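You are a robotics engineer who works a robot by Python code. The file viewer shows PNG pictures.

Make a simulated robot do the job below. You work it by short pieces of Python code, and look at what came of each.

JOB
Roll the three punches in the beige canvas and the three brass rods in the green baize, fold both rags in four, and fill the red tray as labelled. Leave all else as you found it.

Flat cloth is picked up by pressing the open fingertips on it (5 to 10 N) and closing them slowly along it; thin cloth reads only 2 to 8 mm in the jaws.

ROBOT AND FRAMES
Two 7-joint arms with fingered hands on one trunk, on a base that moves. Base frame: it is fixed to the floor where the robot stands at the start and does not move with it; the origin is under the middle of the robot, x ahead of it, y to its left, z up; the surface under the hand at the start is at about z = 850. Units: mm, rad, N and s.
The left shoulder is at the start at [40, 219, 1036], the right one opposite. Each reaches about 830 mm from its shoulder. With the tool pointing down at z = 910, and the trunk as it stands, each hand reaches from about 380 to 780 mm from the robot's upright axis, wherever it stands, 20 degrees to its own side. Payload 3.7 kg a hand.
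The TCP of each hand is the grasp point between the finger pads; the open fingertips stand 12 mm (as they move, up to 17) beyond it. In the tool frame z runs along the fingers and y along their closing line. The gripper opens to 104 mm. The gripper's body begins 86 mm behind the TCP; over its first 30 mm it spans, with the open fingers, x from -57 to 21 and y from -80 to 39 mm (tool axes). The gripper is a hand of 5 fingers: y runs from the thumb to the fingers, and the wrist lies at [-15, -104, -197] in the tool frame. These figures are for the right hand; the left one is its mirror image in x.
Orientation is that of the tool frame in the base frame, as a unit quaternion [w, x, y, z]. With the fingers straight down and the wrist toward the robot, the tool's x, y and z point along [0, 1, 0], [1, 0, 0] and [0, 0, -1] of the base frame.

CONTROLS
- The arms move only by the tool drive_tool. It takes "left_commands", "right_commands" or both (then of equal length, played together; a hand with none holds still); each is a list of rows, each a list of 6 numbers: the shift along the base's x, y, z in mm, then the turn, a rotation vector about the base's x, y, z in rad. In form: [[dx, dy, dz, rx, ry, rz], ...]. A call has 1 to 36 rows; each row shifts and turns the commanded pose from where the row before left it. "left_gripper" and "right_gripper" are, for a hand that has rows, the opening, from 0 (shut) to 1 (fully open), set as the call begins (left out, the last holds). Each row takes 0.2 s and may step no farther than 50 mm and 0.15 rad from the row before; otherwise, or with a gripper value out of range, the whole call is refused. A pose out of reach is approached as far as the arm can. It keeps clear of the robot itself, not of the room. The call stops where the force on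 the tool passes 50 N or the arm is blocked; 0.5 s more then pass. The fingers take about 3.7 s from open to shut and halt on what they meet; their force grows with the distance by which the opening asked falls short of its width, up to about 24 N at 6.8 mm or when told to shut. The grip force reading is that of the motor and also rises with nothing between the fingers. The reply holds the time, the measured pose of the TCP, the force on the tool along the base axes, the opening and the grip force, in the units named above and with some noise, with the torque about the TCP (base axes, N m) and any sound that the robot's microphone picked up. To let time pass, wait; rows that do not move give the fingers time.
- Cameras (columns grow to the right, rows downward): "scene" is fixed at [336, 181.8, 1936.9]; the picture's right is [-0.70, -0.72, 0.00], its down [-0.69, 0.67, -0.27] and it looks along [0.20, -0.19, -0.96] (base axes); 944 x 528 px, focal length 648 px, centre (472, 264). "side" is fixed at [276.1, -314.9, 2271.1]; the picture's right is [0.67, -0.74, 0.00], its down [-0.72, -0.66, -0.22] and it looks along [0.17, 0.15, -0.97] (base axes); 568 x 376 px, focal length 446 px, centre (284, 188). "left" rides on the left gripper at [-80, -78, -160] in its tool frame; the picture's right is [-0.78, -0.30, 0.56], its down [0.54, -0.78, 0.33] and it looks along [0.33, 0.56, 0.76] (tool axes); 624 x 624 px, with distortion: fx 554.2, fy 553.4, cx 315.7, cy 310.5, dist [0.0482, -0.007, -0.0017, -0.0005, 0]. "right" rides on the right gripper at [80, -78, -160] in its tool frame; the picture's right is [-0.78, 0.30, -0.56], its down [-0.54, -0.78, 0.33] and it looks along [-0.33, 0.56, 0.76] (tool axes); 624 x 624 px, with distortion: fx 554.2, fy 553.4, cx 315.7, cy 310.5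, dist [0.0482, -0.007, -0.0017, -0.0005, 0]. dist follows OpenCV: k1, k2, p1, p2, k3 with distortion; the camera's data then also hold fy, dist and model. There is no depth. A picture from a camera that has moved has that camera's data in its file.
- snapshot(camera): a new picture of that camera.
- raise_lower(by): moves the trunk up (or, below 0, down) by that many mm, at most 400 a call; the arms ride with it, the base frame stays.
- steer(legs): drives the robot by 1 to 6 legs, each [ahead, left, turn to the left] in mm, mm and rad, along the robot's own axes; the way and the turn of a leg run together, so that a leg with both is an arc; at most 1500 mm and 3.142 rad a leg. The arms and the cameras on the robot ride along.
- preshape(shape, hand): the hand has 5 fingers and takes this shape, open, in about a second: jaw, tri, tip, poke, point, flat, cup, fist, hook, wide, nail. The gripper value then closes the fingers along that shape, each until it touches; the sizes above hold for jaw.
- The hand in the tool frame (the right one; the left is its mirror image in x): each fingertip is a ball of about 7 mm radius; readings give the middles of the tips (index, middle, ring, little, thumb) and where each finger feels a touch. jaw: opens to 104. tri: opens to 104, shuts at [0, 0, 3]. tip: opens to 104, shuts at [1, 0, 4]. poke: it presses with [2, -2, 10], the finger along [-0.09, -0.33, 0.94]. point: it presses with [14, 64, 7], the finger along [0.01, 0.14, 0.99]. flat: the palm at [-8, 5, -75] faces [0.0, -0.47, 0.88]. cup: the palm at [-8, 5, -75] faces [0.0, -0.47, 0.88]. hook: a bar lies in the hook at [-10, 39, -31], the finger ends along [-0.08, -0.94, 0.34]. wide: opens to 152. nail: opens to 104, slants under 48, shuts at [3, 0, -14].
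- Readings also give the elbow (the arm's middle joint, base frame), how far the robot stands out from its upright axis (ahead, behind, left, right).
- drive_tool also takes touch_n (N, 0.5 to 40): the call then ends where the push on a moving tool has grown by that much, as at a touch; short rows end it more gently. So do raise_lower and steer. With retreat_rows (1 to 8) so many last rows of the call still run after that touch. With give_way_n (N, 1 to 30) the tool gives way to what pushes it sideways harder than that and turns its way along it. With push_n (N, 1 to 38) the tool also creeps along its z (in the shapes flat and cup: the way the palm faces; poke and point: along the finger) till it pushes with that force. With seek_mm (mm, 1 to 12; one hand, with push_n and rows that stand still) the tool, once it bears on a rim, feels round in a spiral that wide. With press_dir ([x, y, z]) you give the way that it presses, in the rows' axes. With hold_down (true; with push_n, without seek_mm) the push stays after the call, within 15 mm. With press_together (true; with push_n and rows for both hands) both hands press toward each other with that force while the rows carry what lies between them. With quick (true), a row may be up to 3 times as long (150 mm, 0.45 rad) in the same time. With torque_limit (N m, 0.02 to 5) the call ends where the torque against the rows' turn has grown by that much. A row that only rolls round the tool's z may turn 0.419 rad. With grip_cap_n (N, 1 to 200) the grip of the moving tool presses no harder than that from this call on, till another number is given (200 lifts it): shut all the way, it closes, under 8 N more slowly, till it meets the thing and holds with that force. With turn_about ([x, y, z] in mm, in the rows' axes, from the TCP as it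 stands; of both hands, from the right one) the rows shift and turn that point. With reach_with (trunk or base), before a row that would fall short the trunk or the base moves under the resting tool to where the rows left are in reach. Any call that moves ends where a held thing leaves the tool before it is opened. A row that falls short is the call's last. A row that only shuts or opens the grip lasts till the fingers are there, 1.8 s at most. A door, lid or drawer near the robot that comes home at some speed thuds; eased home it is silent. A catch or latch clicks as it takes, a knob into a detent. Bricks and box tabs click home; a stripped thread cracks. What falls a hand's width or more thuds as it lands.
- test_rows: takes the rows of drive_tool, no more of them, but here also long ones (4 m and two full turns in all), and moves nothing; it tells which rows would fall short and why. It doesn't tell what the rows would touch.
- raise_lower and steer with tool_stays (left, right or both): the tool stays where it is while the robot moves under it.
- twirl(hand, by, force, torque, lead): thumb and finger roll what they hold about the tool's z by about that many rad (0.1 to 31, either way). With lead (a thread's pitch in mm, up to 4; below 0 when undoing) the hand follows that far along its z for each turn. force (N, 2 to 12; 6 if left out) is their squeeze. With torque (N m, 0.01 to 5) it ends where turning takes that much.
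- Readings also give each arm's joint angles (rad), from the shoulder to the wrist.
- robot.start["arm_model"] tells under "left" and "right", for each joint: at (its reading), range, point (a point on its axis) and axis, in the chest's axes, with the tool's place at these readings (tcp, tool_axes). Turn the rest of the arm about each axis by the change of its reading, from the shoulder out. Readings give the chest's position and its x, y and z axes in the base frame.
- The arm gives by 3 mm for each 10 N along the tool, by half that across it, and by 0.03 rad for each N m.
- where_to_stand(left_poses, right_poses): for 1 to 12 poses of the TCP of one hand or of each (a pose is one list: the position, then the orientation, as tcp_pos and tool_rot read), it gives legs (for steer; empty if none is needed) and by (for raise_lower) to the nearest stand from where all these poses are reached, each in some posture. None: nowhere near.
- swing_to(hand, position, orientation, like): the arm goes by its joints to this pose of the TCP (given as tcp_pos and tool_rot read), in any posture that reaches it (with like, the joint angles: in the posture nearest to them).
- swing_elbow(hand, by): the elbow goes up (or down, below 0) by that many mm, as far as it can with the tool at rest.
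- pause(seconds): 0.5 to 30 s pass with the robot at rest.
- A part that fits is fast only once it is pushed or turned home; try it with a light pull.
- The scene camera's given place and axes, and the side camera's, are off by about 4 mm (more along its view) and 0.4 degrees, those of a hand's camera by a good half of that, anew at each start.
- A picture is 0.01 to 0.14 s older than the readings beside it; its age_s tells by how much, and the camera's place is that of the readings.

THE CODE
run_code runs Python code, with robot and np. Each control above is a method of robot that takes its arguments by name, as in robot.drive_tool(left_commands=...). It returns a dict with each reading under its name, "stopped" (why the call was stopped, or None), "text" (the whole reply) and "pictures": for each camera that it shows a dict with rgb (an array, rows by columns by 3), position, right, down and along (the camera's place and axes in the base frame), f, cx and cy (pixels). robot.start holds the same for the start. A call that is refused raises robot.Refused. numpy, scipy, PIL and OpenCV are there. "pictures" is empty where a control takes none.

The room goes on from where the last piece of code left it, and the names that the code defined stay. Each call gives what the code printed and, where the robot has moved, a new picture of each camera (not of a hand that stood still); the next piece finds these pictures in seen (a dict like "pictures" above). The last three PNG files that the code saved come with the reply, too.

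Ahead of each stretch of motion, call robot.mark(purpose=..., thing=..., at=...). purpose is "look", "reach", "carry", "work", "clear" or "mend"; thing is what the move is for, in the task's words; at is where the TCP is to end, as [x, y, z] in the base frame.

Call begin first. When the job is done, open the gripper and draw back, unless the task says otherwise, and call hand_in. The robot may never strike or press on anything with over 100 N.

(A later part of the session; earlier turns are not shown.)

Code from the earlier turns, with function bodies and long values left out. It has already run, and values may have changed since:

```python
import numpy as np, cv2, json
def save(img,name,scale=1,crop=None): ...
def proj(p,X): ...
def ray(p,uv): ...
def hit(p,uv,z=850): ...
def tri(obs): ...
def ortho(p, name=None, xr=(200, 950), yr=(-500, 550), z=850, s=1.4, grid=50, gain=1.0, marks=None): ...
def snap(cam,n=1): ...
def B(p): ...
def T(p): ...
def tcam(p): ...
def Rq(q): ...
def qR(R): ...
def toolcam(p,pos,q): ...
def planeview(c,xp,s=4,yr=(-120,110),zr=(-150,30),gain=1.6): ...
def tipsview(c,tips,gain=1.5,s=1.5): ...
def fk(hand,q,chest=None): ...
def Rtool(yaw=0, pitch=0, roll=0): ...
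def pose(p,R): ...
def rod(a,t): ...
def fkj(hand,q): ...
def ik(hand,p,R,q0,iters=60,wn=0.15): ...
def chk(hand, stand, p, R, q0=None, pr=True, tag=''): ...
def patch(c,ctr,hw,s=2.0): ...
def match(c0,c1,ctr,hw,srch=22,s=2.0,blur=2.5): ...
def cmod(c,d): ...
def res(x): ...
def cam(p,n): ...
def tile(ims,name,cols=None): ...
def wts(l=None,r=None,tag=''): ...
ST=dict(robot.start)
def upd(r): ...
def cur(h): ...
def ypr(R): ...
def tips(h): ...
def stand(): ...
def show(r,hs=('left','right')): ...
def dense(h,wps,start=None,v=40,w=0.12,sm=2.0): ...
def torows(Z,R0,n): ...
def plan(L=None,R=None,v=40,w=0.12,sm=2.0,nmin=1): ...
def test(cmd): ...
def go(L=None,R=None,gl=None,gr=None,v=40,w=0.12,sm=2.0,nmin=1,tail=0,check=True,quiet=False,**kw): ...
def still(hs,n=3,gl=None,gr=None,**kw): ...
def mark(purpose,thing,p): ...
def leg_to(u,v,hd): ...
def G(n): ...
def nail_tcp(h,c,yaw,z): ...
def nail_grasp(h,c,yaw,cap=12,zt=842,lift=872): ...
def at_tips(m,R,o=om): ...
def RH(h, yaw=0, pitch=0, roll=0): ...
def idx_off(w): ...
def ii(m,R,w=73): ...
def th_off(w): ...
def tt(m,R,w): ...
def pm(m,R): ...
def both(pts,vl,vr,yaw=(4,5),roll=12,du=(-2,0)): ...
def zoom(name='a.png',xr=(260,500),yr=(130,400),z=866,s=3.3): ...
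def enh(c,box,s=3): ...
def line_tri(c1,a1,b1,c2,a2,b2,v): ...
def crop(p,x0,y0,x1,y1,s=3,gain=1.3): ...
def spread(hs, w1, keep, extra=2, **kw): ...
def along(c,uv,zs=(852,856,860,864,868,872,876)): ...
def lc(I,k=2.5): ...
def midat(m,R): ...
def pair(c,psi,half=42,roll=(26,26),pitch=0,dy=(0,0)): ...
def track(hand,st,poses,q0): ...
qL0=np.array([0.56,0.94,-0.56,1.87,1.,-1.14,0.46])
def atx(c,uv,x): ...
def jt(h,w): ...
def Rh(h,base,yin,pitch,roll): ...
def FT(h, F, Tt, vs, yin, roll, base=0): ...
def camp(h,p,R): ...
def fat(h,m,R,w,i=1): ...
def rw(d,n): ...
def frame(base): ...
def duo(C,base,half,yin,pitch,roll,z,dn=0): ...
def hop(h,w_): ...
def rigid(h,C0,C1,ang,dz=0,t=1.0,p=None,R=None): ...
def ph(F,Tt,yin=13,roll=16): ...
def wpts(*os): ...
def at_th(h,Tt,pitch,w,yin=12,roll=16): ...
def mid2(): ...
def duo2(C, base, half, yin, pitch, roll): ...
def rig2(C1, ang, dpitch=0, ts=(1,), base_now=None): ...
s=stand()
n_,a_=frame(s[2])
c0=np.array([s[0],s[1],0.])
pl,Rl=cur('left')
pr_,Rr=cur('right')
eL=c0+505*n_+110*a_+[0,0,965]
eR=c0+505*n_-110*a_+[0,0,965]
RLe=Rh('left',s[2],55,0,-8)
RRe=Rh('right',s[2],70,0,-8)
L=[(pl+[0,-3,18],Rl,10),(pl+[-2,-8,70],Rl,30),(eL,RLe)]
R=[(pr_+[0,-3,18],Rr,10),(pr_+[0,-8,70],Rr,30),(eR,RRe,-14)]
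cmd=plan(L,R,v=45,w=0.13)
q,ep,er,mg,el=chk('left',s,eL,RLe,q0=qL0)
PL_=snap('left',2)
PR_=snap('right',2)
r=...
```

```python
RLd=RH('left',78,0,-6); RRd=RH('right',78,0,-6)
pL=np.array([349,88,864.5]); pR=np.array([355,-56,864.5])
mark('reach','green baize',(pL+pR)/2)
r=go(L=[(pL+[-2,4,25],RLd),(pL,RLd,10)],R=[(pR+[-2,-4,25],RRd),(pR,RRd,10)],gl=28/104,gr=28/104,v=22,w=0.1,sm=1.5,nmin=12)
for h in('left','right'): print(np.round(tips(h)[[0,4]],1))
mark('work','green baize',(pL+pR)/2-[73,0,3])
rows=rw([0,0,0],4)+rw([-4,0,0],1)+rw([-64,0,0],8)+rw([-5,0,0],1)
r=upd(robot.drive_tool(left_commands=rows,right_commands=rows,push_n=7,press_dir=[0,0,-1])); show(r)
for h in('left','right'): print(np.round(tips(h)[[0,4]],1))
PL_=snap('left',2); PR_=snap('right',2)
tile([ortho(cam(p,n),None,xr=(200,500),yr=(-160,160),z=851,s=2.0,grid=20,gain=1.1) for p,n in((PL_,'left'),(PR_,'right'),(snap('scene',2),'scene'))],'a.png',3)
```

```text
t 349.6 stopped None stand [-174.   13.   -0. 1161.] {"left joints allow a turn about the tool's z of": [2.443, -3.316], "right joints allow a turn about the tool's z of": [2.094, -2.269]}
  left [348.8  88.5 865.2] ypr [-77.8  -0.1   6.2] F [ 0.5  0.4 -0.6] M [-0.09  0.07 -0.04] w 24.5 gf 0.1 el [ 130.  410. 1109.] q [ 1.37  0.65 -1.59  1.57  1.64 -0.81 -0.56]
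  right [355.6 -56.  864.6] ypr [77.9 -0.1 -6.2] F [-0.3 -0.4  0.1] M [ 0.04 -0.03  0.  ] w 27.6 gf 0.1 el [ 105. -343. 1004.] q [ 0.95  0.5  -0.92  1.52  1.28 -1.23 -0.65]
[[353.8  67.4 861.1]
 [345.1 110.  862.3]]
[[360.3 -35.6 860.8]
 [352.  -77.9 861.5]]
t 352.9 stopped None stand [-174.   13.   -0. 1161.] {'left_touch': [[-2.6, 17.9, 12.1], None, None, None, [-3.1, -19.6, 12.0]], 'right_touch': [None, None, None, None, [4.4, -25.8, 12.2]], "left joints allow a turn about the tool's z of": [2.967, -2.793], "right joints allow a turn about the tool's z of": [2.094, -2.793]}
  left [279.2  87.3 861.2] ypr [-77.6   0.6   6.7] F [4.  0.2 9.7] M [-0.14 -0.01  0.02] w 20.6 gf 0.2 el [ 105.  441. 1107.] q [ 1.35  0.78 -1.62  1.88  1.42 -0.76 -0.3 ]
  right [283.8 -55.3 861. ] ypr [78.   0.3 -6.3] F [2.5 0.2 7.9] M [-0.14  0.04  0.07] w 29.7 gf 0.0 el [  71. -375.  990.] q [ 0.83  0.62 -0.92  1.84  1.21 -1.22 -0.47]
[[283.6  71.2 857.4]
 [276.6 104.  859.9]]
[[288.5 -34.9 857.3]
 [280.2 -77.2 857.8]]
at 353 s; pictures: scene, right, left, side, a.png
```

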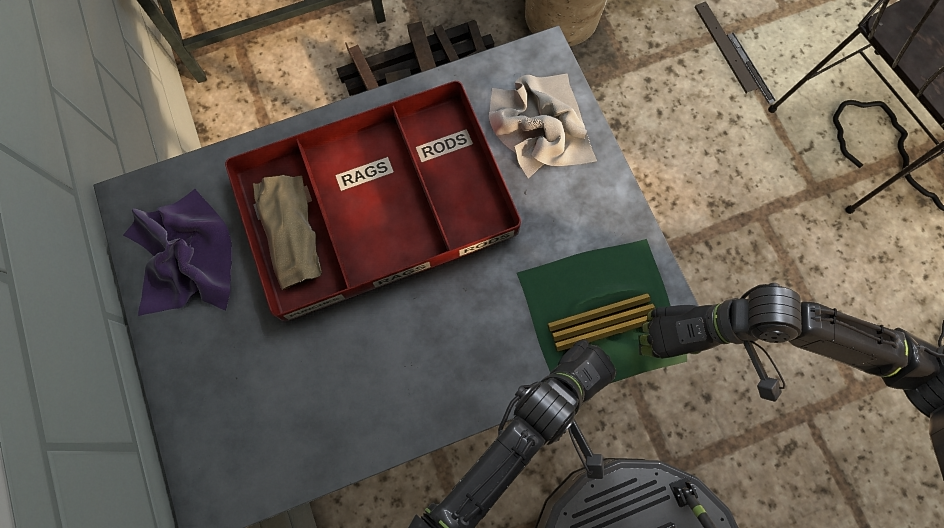

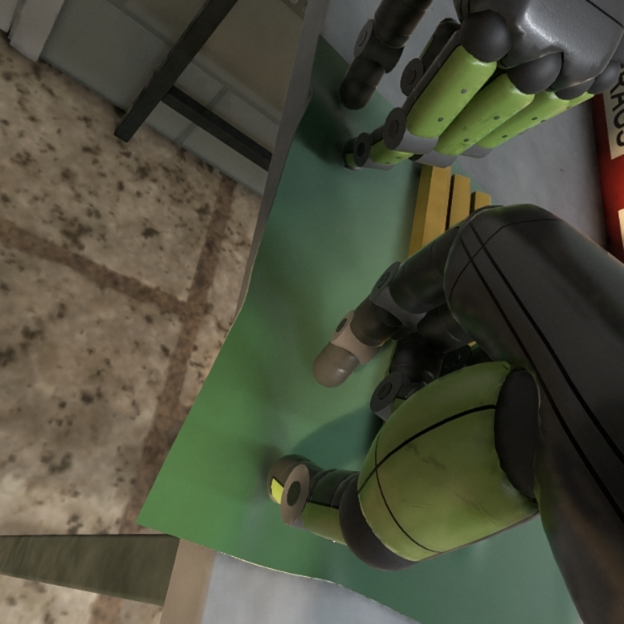

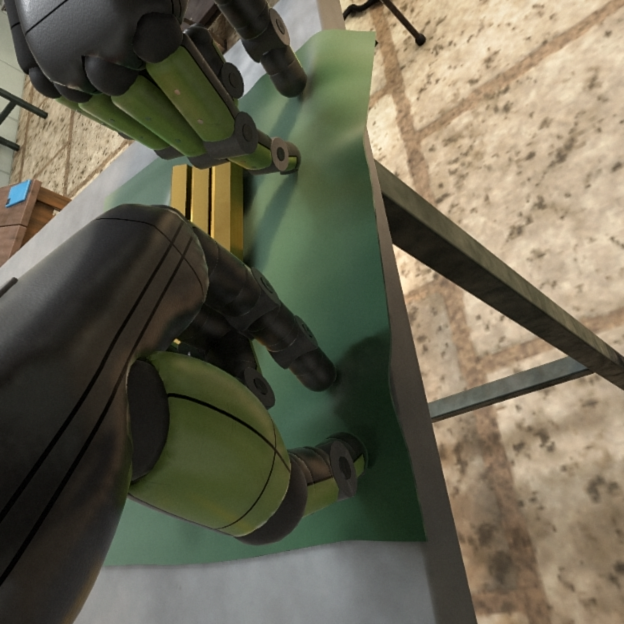

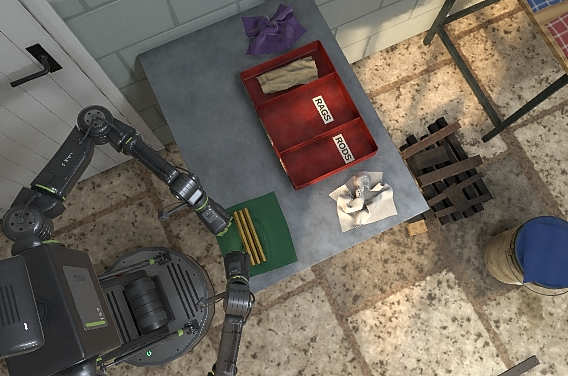

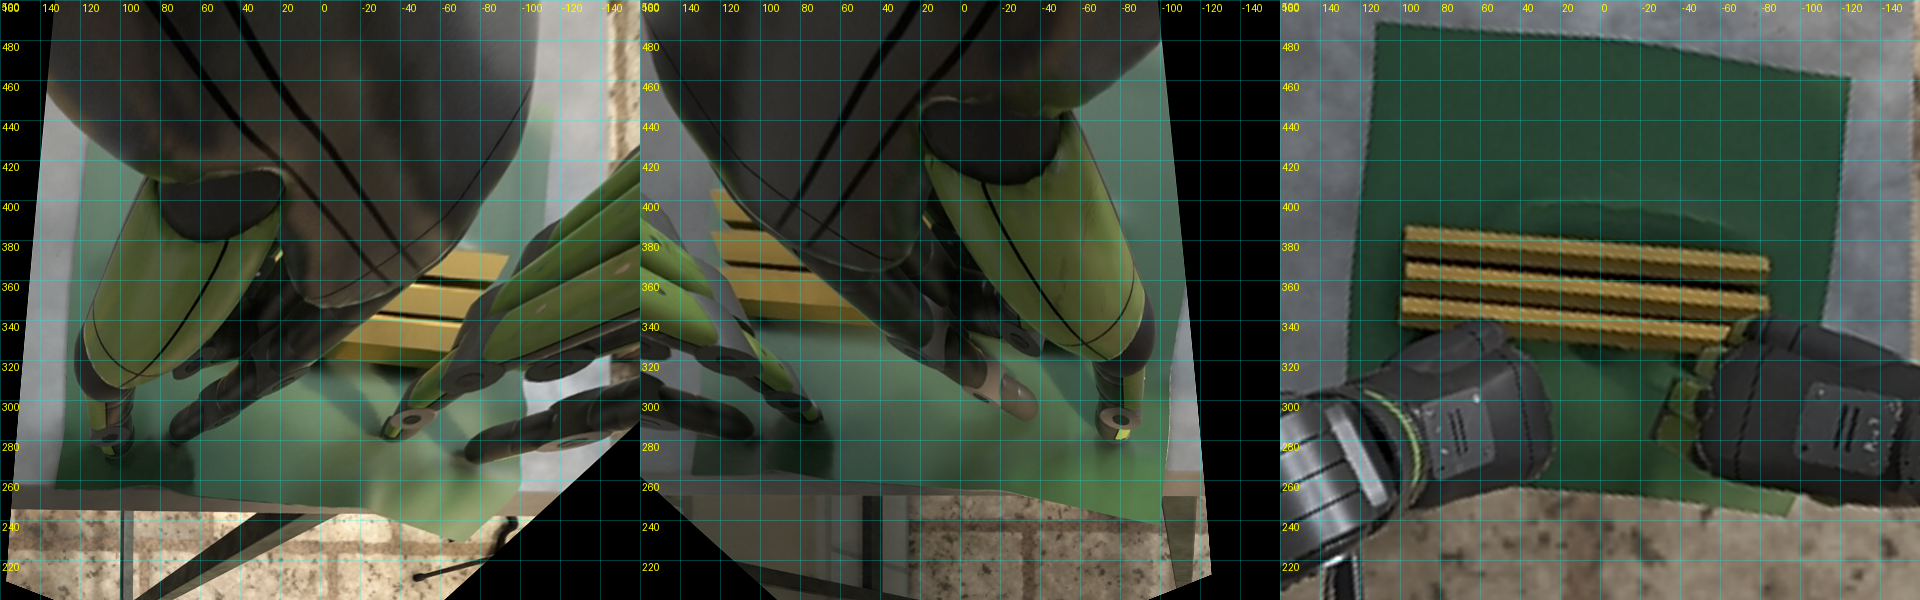

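```python
pl,Rl=cur('left')
mark('mend','green baize',[282,90,861])
r=go(L=[(pl+[3,0,6],Rl,6),(np.array([301,90,867]),Rl,14),(np.array([305,90,862.5]),Rl,6)],sm=1.2,quiet=True)
rows=rw([0,0,0],3)+rw([-24,1,0],7)
r=upd(robot.drive_tool(left_commands=rows,push_n=11,press_dir=[0,0,-1])); show(r)
PL_=snap('left',2); PR_=snap('right',2)
tile([ortho(cam(p,n),None,xr=(200,500),yr=(-160,160),z=851,s=2.0,grid=20,gain=1.1) for p,n in((PL_,'left'),(PR_,'right'),(snap('scene',2),'scene'))],'a.png',3)
```

```text
t 356.9 stopped None stand [-174.   13.   -0. 1161.] {'left_touch': [[-3.4, 19.3, 12.0], None, None, None, [-2.2, -18.9, 11.6]], 'right_touch': [None, None, None, None, [4.3, -24.9, 12.1]], "left joints allow a turn about the tool's z of": [2.967, -1.92]}
  left [281.4  90.6 861.3] ypr [-78.    0.9   6.6] F [ 3.3 -0.7 10.7] M [-0.16 -0.05  0.01] w 20.6 gf 0.5 el [ 103.  444. 1104.] q [ 1.33  0.78 -1.6   1.86  1.44 -0.76 -0.34]
  right [282.9 -55.5 860.9] ypr [77.9  0.1 -6.2] F [1.6 0.5 7.7] M [-0.17  0.06  0.05] w 30.1 gf 0.1 el [  71. -375.  990.] q [ 0.83  0.62 -0.92  1.84  1.21 -1.22 -0.47]
at 357 s; pictures: scene, left, side, a.png
```

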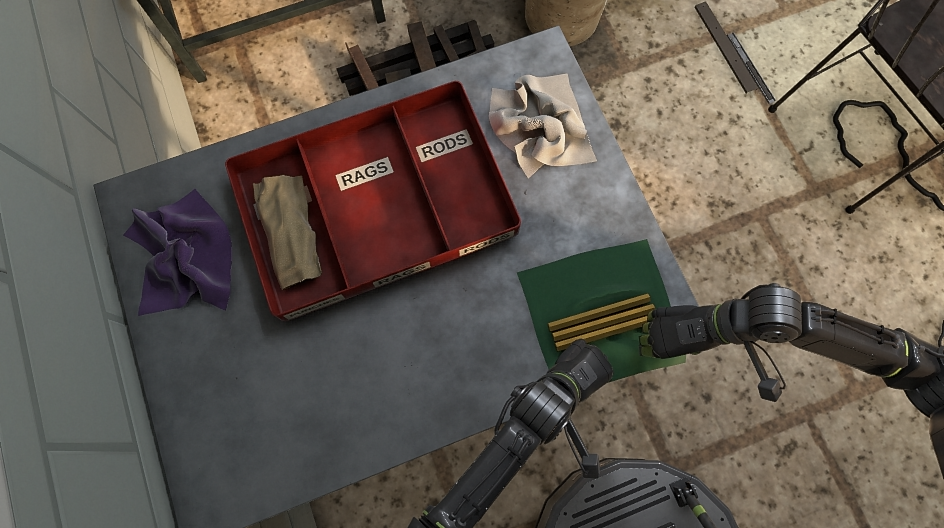

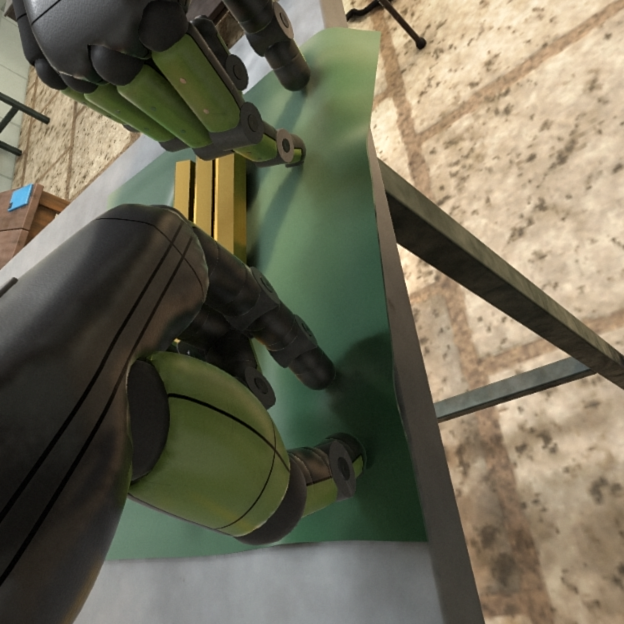

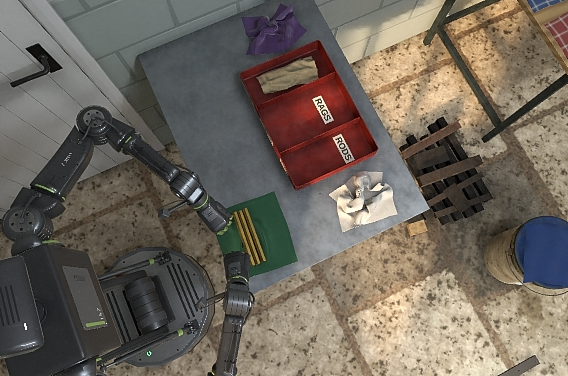

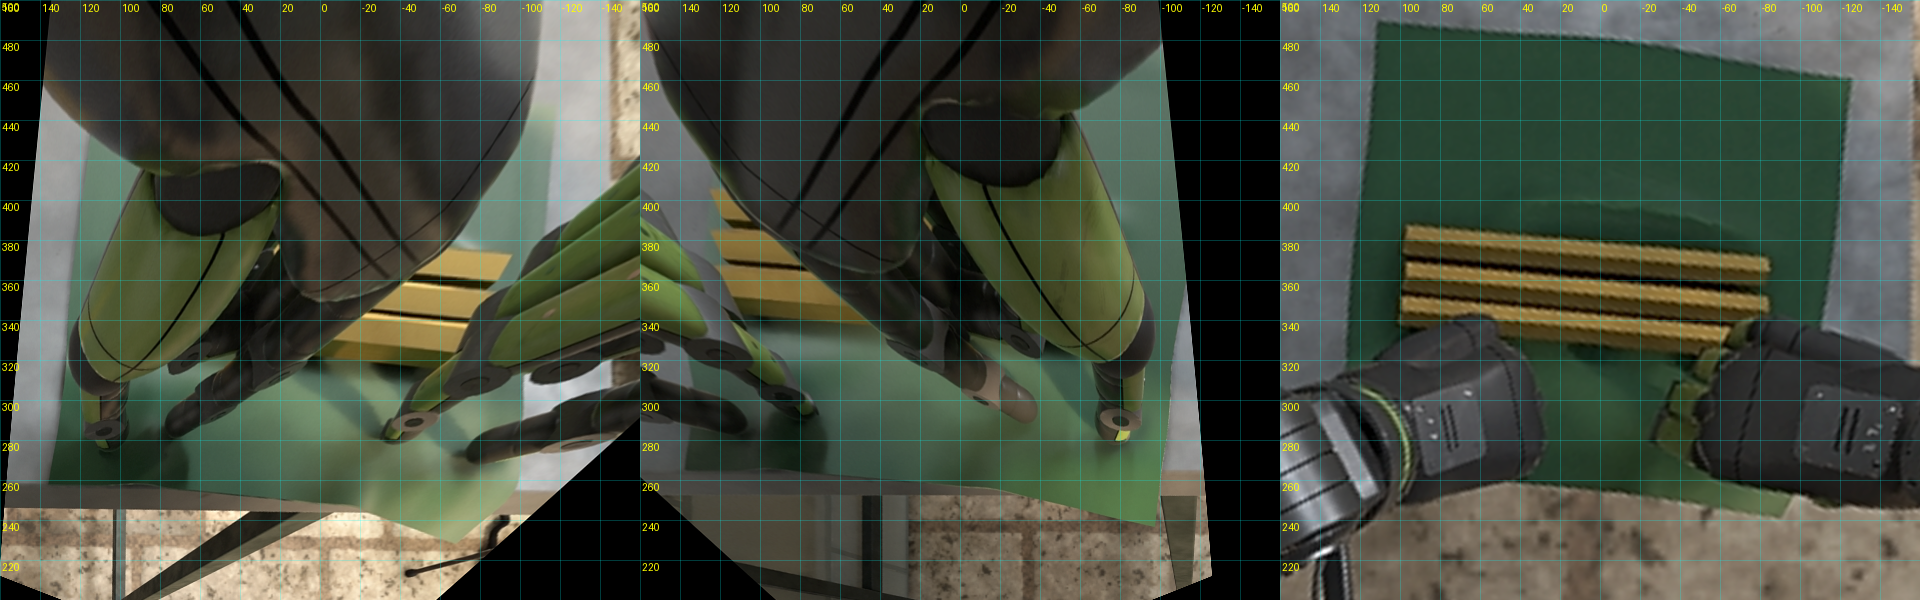

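```python
zoom('a.png',xr=(220,510),yr=(-150,150),z=864.5,s=3)
zoom('b.png',xr=(220,510),yr=(-150,150),z=851,s=3)
```

```text
at 357 s; pictures: a.png, b.png
```

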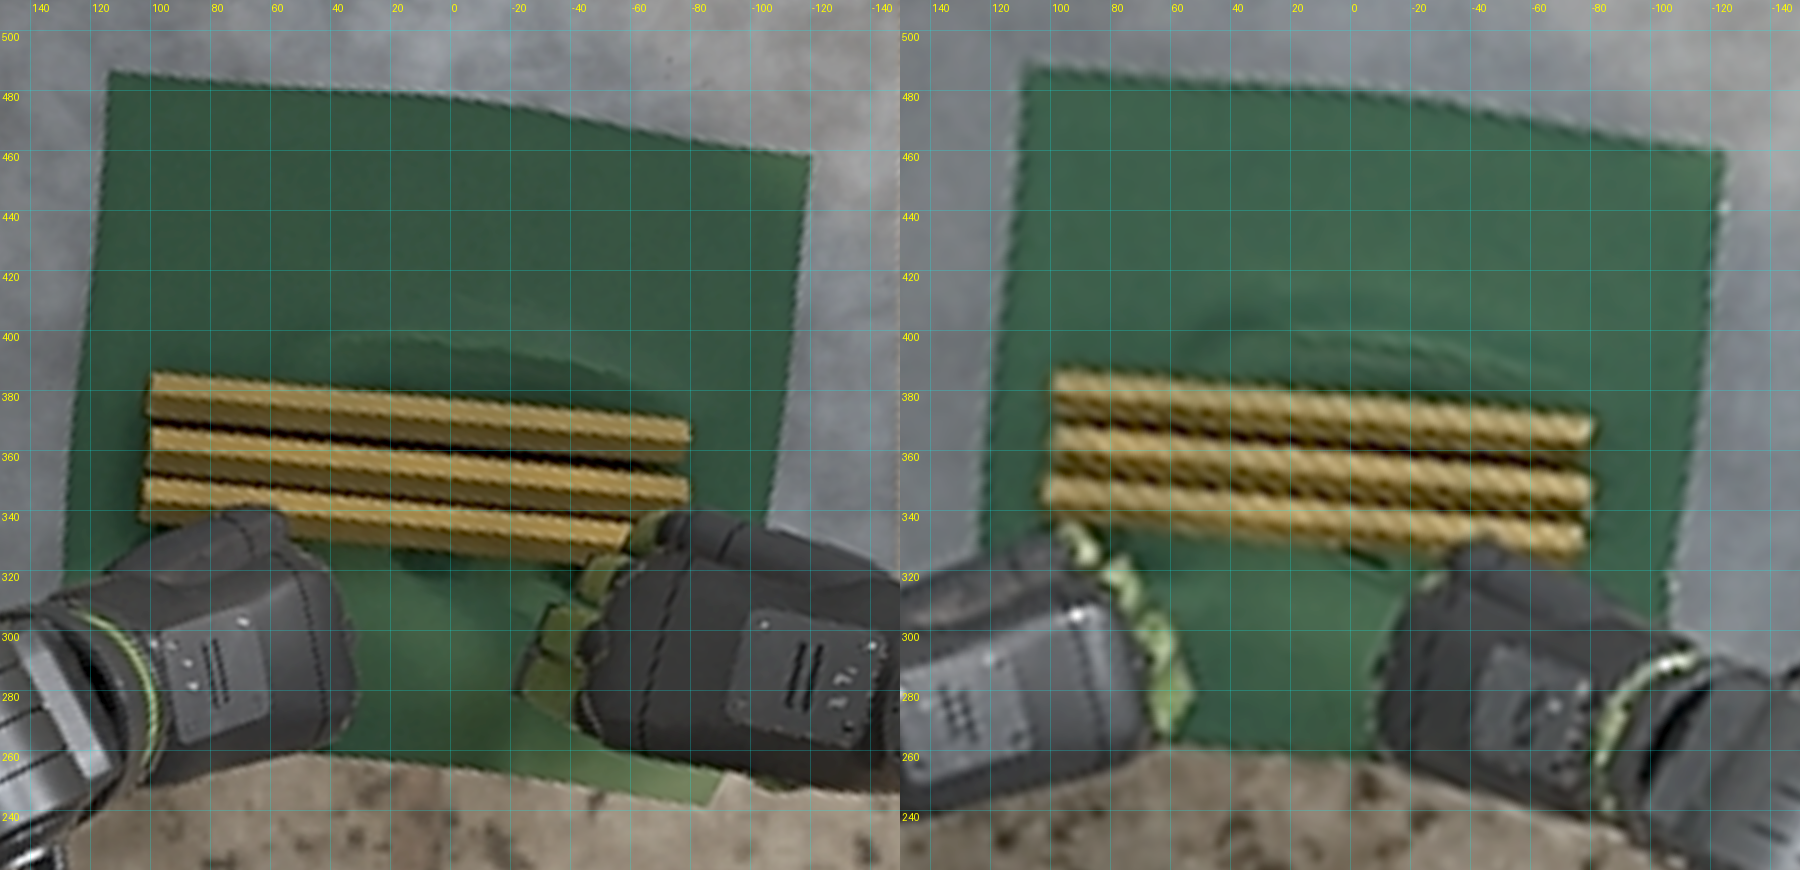

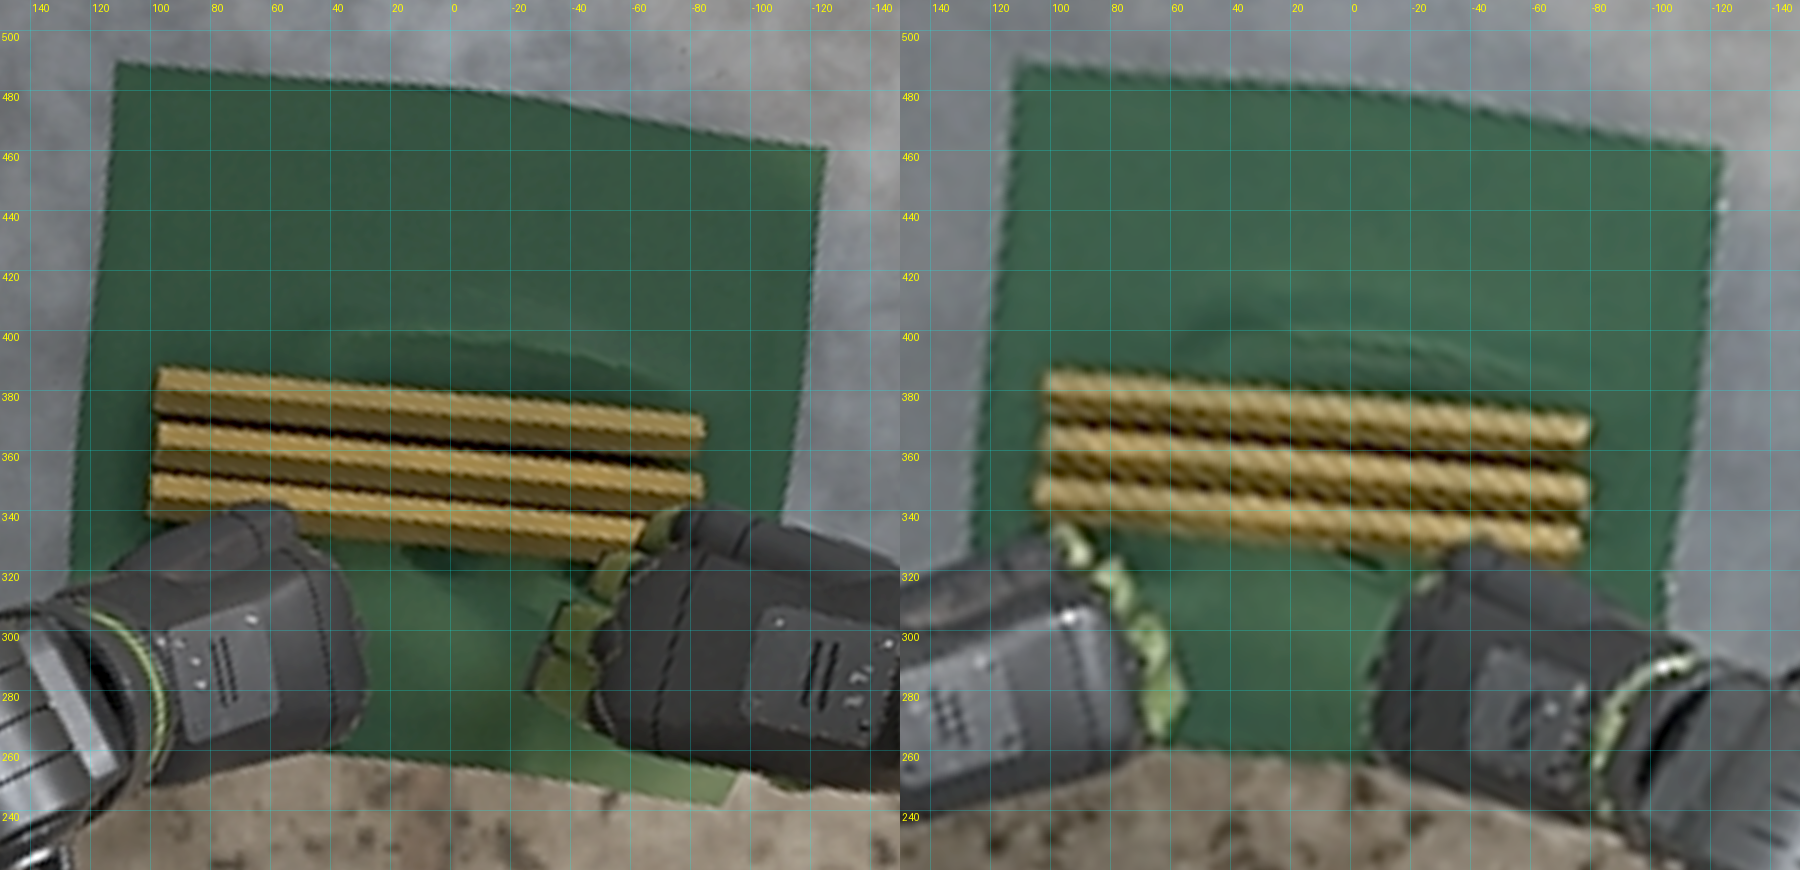

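```python
pr_,Rr=cur('right'); Rp=RH('right',85,0,-6)
mark('work','brass rods on the green baize',[349,-6,863.5])
W_=[(pr_+[0,1,6],Rr,6),(np.array([305,-12,867]),Rp,20),(np.array([318,-4,863.5]),Rp,10),(np.array([349,-6.5,863.5]),Rp,7)]
r=go(R=W_,sm=1.5); show(r,('left',))
print(np.round(tips('right')[[0,4]],1))
zoom('a.png',xr=(220,510),yr=(-150,150),z=858,s=3)
```

```text
t 359.6 stopped None stand [-174.   13.   -0. 1161.] {'left_touch': [[-3.3, 18.2, 12.0], None, None, None, [-3.8, -18.9, 12.1]], 'right_touch': [[-6.1, 26.3, 5.8], None, None, None, None], "right joints allow a turn about the tool's z of": [2.269, -1.745]}
  right [347.  -5. 861.] ypr [85.   0.2 -5.7] F [-3.1  1.9  3. ] M [ 0.04 -0.   -0.01] w 30.4 gf 0.0 el [ 121. -306. 1001.] q [ 0.97  0.38 -0.96  1.44  1.3  -1.25 -0.73]
t 359.6 stopped None stand [-174.   13.   -0. 1161.] {'left_touch': [[-3.3, 18.2, 12.0], None, None, None, [-3.8, -18.9, 12.1]], 'right_touch': [[-6.1, 26.3, 5.8], None, None, None, None], "right joints allow a turn about the tool's z of": [2.269, -1.745]}
  left [281.1  90.9 861.2] ypr [-77.8   0.7   6.6] F [ 3.7 -0.8 11. ] M [-0.24 -0.04  0.04] w 20.6 gf 0.1 el [ 103.  444. 1104.] q [ 1.33  0.78 -1.6   1.87  1.44 -0.77 -0.33]
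[[349.   19.5 857.1]
 [344.2 -24.2 859.4]]
at 360 s; pictures: scene, right, side, a.png
```

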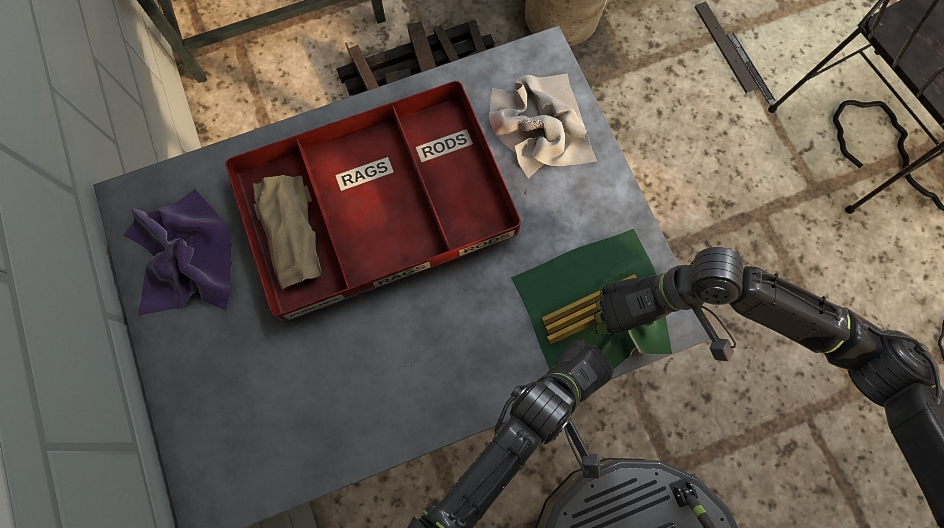

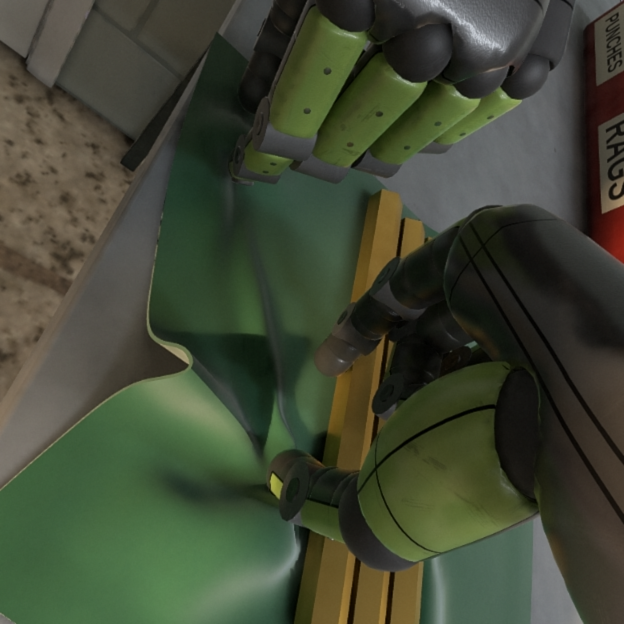

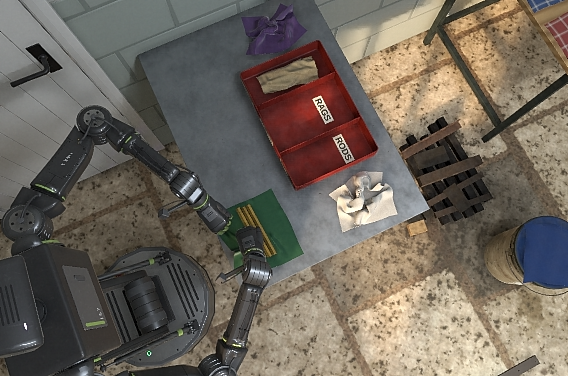

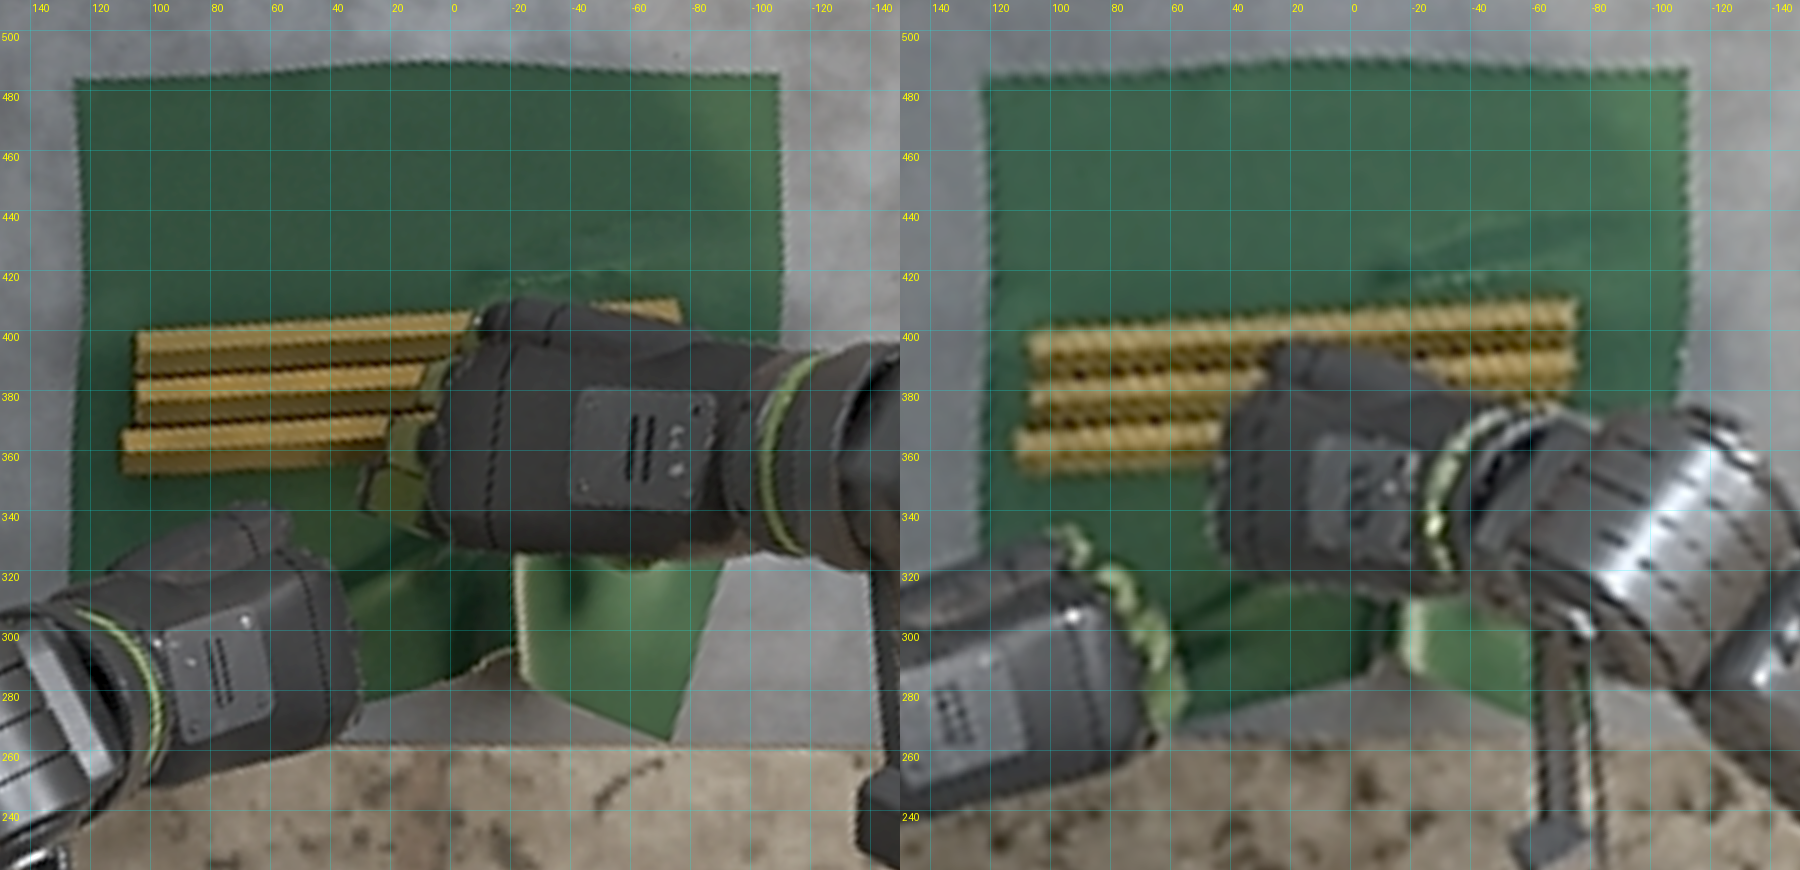

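```python
pl,Rl=cur('left'); pr_,Rr=cur('right')
RLf=RH('left',88,0,-14); RRf=RH('right',88,0,-14)
pL=np.array([475.5,95.5,872.]); pR=np.array([481.5,-81.5,870.])
mark('reach','green baize',(pL+pR)/2-[0,0,8])
L=[(pl+[0,0,10],Rl,10),(np.array([330,93,895]),None,30),(np.array([440,95,892]),RLf,35),(pL,RLf,16)]
R=[(pr_+[-3,0,8],Rr,8),(np.array([350,-20,893]),None,20),(np.array([450,-72,890]),RRf,28),(pR,RRf,14)]
r=go(L,R,gl=33/104,gr=33/104,sm=1.5)
for h in('left','right'): print(np.round(tips(h)[[0,4]],1))
PL_=snap('left',2); PR_=snap('right',2)
tile([ortho(cam(p,n),None,xr=(400,530),yr=yr,z=851,s=5,grid=10,gain=1.2,marks=tips(n)[[0,4]]) for p,n,yr in((PL_,'left',(20,160)),(PR_,'right',(-150,-10)))],'a.png',2)
```

```text
t 362.4 stopped None stand [-174.   13.   -0. 1161.] {"left joints allow a turn about the tool's z of": [0.349, -0.524], "right joints allow a turn about the tool's z of": [3.142, -0.175]}
  left [473.4  96.  864.7] ypr [-88.3  -0.6  13.6] F [-0.2  0.3 -0.7] M [-0.1  -0.04  0.03] w 33.2 gf 0.0 el [ 169.  317. 1093.] q [ 1.34  0.33 -1.4   0.83  1.86 -1.02 -1.3 ]
  right [482.9 -83.7 867.9] ypr [ 88.1  -0.3 -13.8] F [ 0.  -0.5  0.3] M [0.05 0.   0.02] w 31.8 gf 0.0 el [ 160. -263. 1055.] q [ 1.18  0.23 -0.86  0.73  1.41 -1.24 -1.37]
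[[475.1  72.2 860.8]
 [473.8 120.9 862.1]]
[[ 485.2  -60.2  863.6]
 [ 482.4 -108.7  864.9]]
at 362 s; pictures: scene, right, left, side, a.png
```

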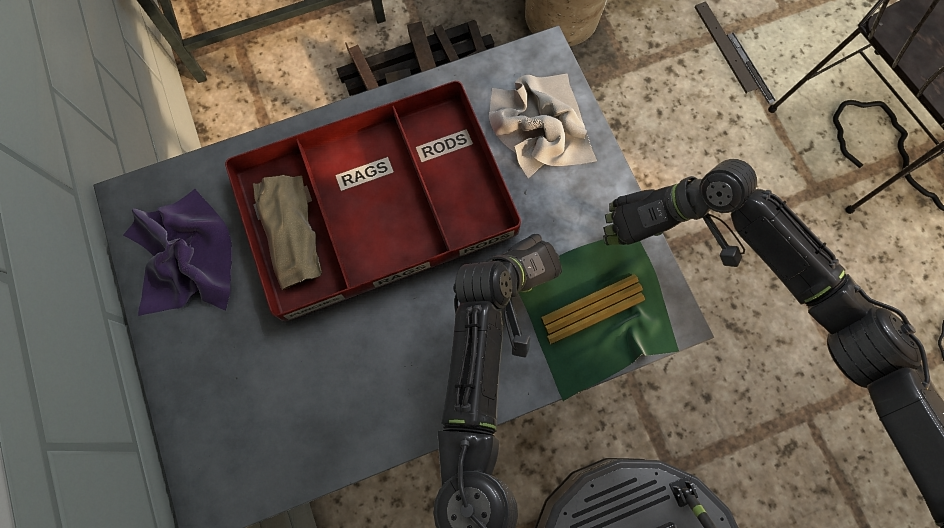

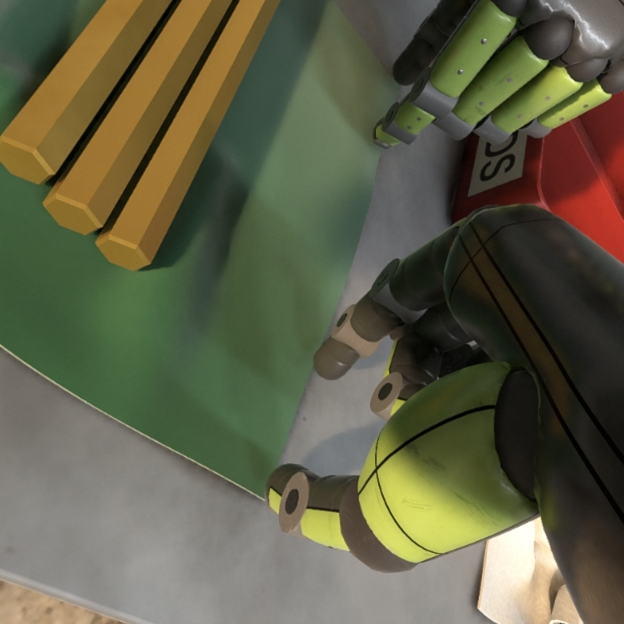

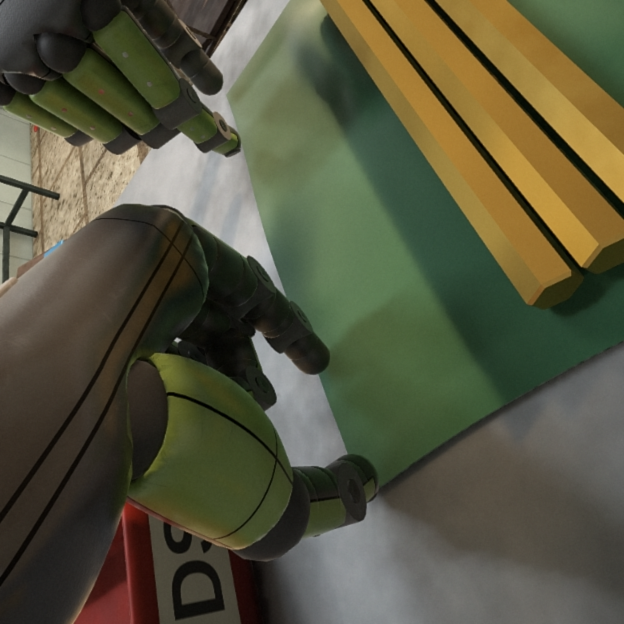

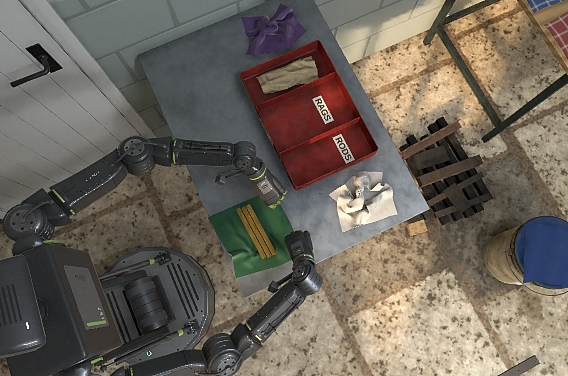

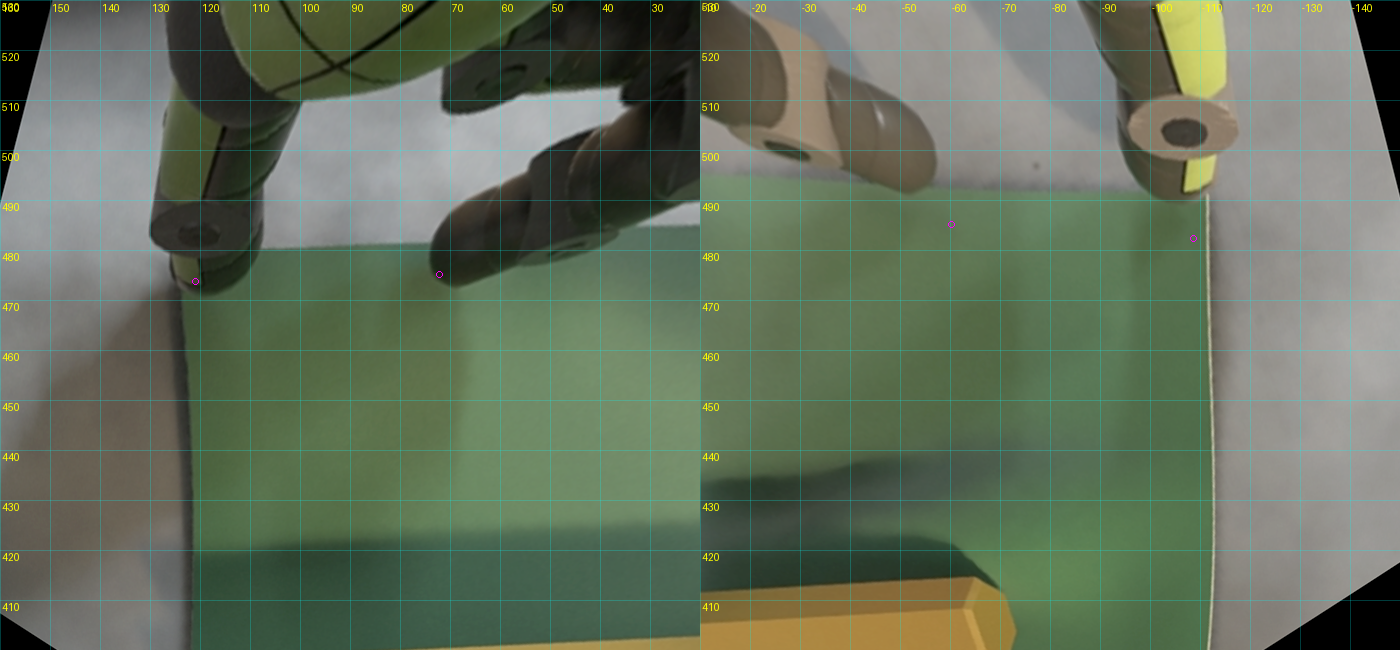

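```python
mark('reach','green baize',[477,5,862])
r=upd(robot.drive_tool(left_commands=rw([-2,-4,-0.5],2)+rw([0,0,-2],1)+rw([0,0,0],2),right_commands=rw([0,4.5,-3.5],2)+rw([0,0,-2],1)+rw([0,0,0],2),push_n=6,press_dir=[0,0,-1])); show(r)
for h in('left','right'): print(np.round(tips(h)[[0,4]],1))
r=upd(robot.drive_tool(left_commands=rw([0,-12,0],6)+rw([0,0,0],3),right_commands=rw([0,12,0],6)+rw([0,0,0],3),push_n=6,press_dir=[0,0,-1],left_gripper=0,right_gripper=0,grip_cap_n=12)); show(r)
for h in('left','right'): print(np.round(tips(h)[[0,4]],1))
```

```text
t 363.9 stopped None stand [-174.   13.   -0. 1161.] {'left_mean force': [0.48, 0.93, 7.87], 'left_touch': [[-3.4, 24.2, 12.0], None, None, None, None], 'right_mean force': [-0.98, -0.91, 6.7], 'right_touch': [[4.0, 24.7, 11.7], None, None, None, [2.6, -27.3, 12.3]], "left joints allow a turn about the tool's z of": [0.349, -0.524], "right joints allow a turn about the tool's z of": [2.967, -0.175]}
  left [471.2  92.1 861.4] ypr [-88.2  -0.2  13.9] F [-0.4  1.1  7.5] M [-0.2  -0.02  0.  ] w 32.2 gf 0.1 el [ 169.  316. 1089.] q [ 1.32  0.32 -1.4   0.83  1.85 -1.   -1.3 ]
  right [482.6 -78.7 861. ] ypr [ 88.2  -0.3 -14. ] F [-0.3 -1.3  5.4] M [ 0.07 -0.01  0.02] w 33.2 gf 0.0 el [ 161. -257. 1053.] q [ 1.18  0.21 -0.86  0.7   1.41 -1.23 -1.39]
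[[472.5  69.8 858.2]
 [472.5 116.1 858.9]]
[[ 484.   -54.9  857.4]
 [ 482.1 -103.1  858.5]]
t 366.2 stopped None stand [-174.   13.   -0. 1161.] {'left_mean force': [0.34, -0.59, 5.98], 'left_touch': [None, None, None, None, [-1.7, -13.1, 13.6]], 'right_mean force': [-0.64, -0.41, 6.25], 'right_touch': [[4.4, 9.5, 11.8], None, None, None, [2.7, -13.2, 12.8]], "left joints allow a turn about the tool's z of": [0.349, -0.524], "right joints allow a turn about the tool's z of": [2.967, -0.175]}
  left [470.9  77.9 861.5] ypr [-88.2  -0.5  13.7] F [ 0.  -0.5  5.1] M [ 0.01 -0.02 -0.01] w 0.0 gf 12.0 el [ 171.  307. 1090.] q [ 1.33  0.3  -1.4   0.82  1.84 -1.   -1.27]
  right [483.3 -66.  861.4] ypr [ 88.1  -0.  -14.2] F [-0.7 -0.5  6.3] M [ 0.03 -0.01 -0.01] w 0.0 gf 12.3 el [ 161. -251. 1053.] q [ 1.18  0.19 -0.86  0.7   1.4  -1.22 -1.38]
[[471.1  72.8 857.6]
 [472.4  87.  857.5]]
[[483.3 -61.  856.5]
 [485.6 -75.  858.6]]
at 366 s; pictures: scene, right, left, side
```

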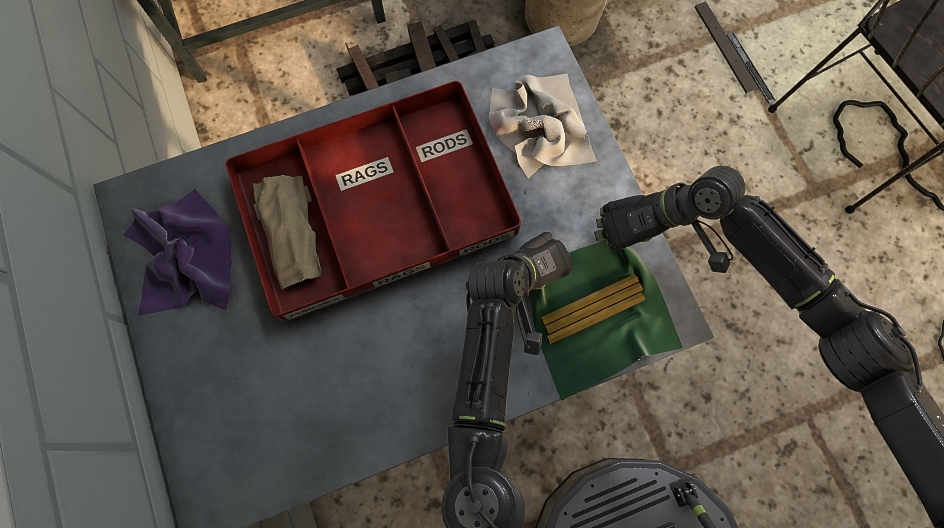

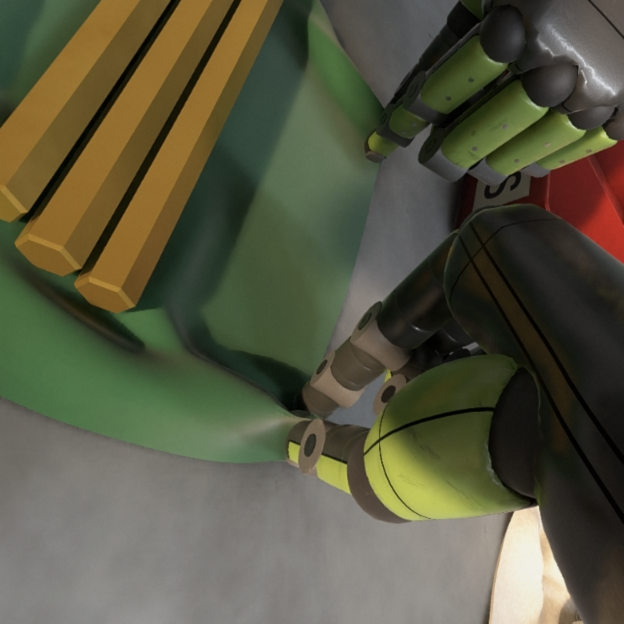

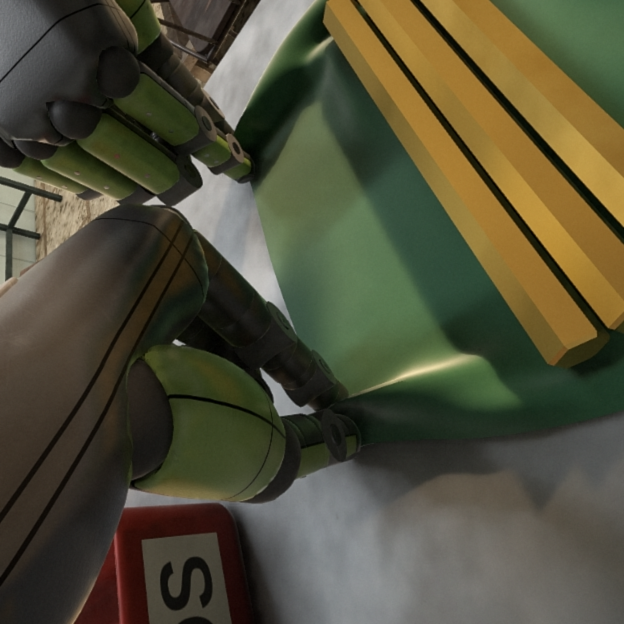

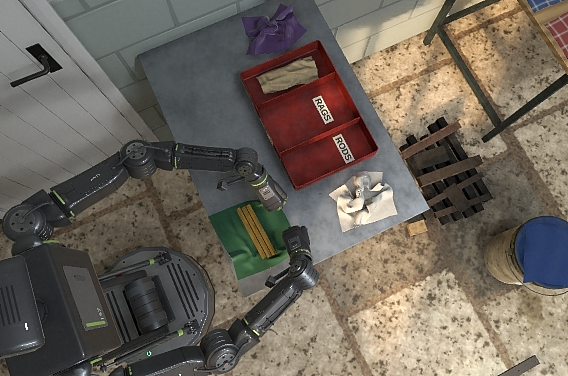

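```python
FO={'left':(396.,78.5),'right':(410.,-67.)}
def arcpts(pts):
    o={}
    for h,k in(('left','L'),('right','R')):
        o[k]=[pm([FO[h][0]+s_,FO[h][1]+(0 if h=='left' else 0)+0.052*(s_-74),851+z_+DZ[h]],RH(h,88,0,ro)) for s_,z_,ro in pts]
    return o
DZ={'left':3.,'right':3.}   # commanded pose lies about 3 mm under the measured one after pressing
mark('work','green baize',[349,5,863])
r=go(**arcpts([(72,20,-15),(62,40,-17),(44,58,-21),(20,69,-25)]),v=18,w=0.08,sm=1.5)
for h in('left','right'): print(np.round(tips(h)[[0,4]],1))
```

```text
t 368.1 stopped None stand [-174.   13.   -0. 1161.] {"left joints allow a turn about the tool's z of": [2.443, -2.618], "right joints allow a turn about the tool's z of": [2.793, -2.269]}
  left [414.9  76.7 921.9] ypr [-88.   -0.2  24.7] F [-0.  -0.4 -1.9] M [-0.06 -0.06  0.04] w 0.0 gf 5.2 el [ 141.  395. 1120.] q [ 1.41  0.59 -1.49  1.49  1.56 -0.8  -0.83]
  right [428.  -69.3 922.6] ypr [ 87.8  -0.2 -24.6] F [ 0.1 -0.2  0.2] M [0.03 0.03 0.03] w 0.0 gf 5.2 el [ 123. -333. 1026.] q [ 1.04  0.47 -0.85  1.42  1.26 -1.18 -1.01]
[[417.1  71.5 916.8]
 [417.8  85.4 919.5]]
[[428.4 -65.2 917.4]
 [430.8 -78.3 920.3]]
at 368 s; pictures: scene, right, left, side
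```

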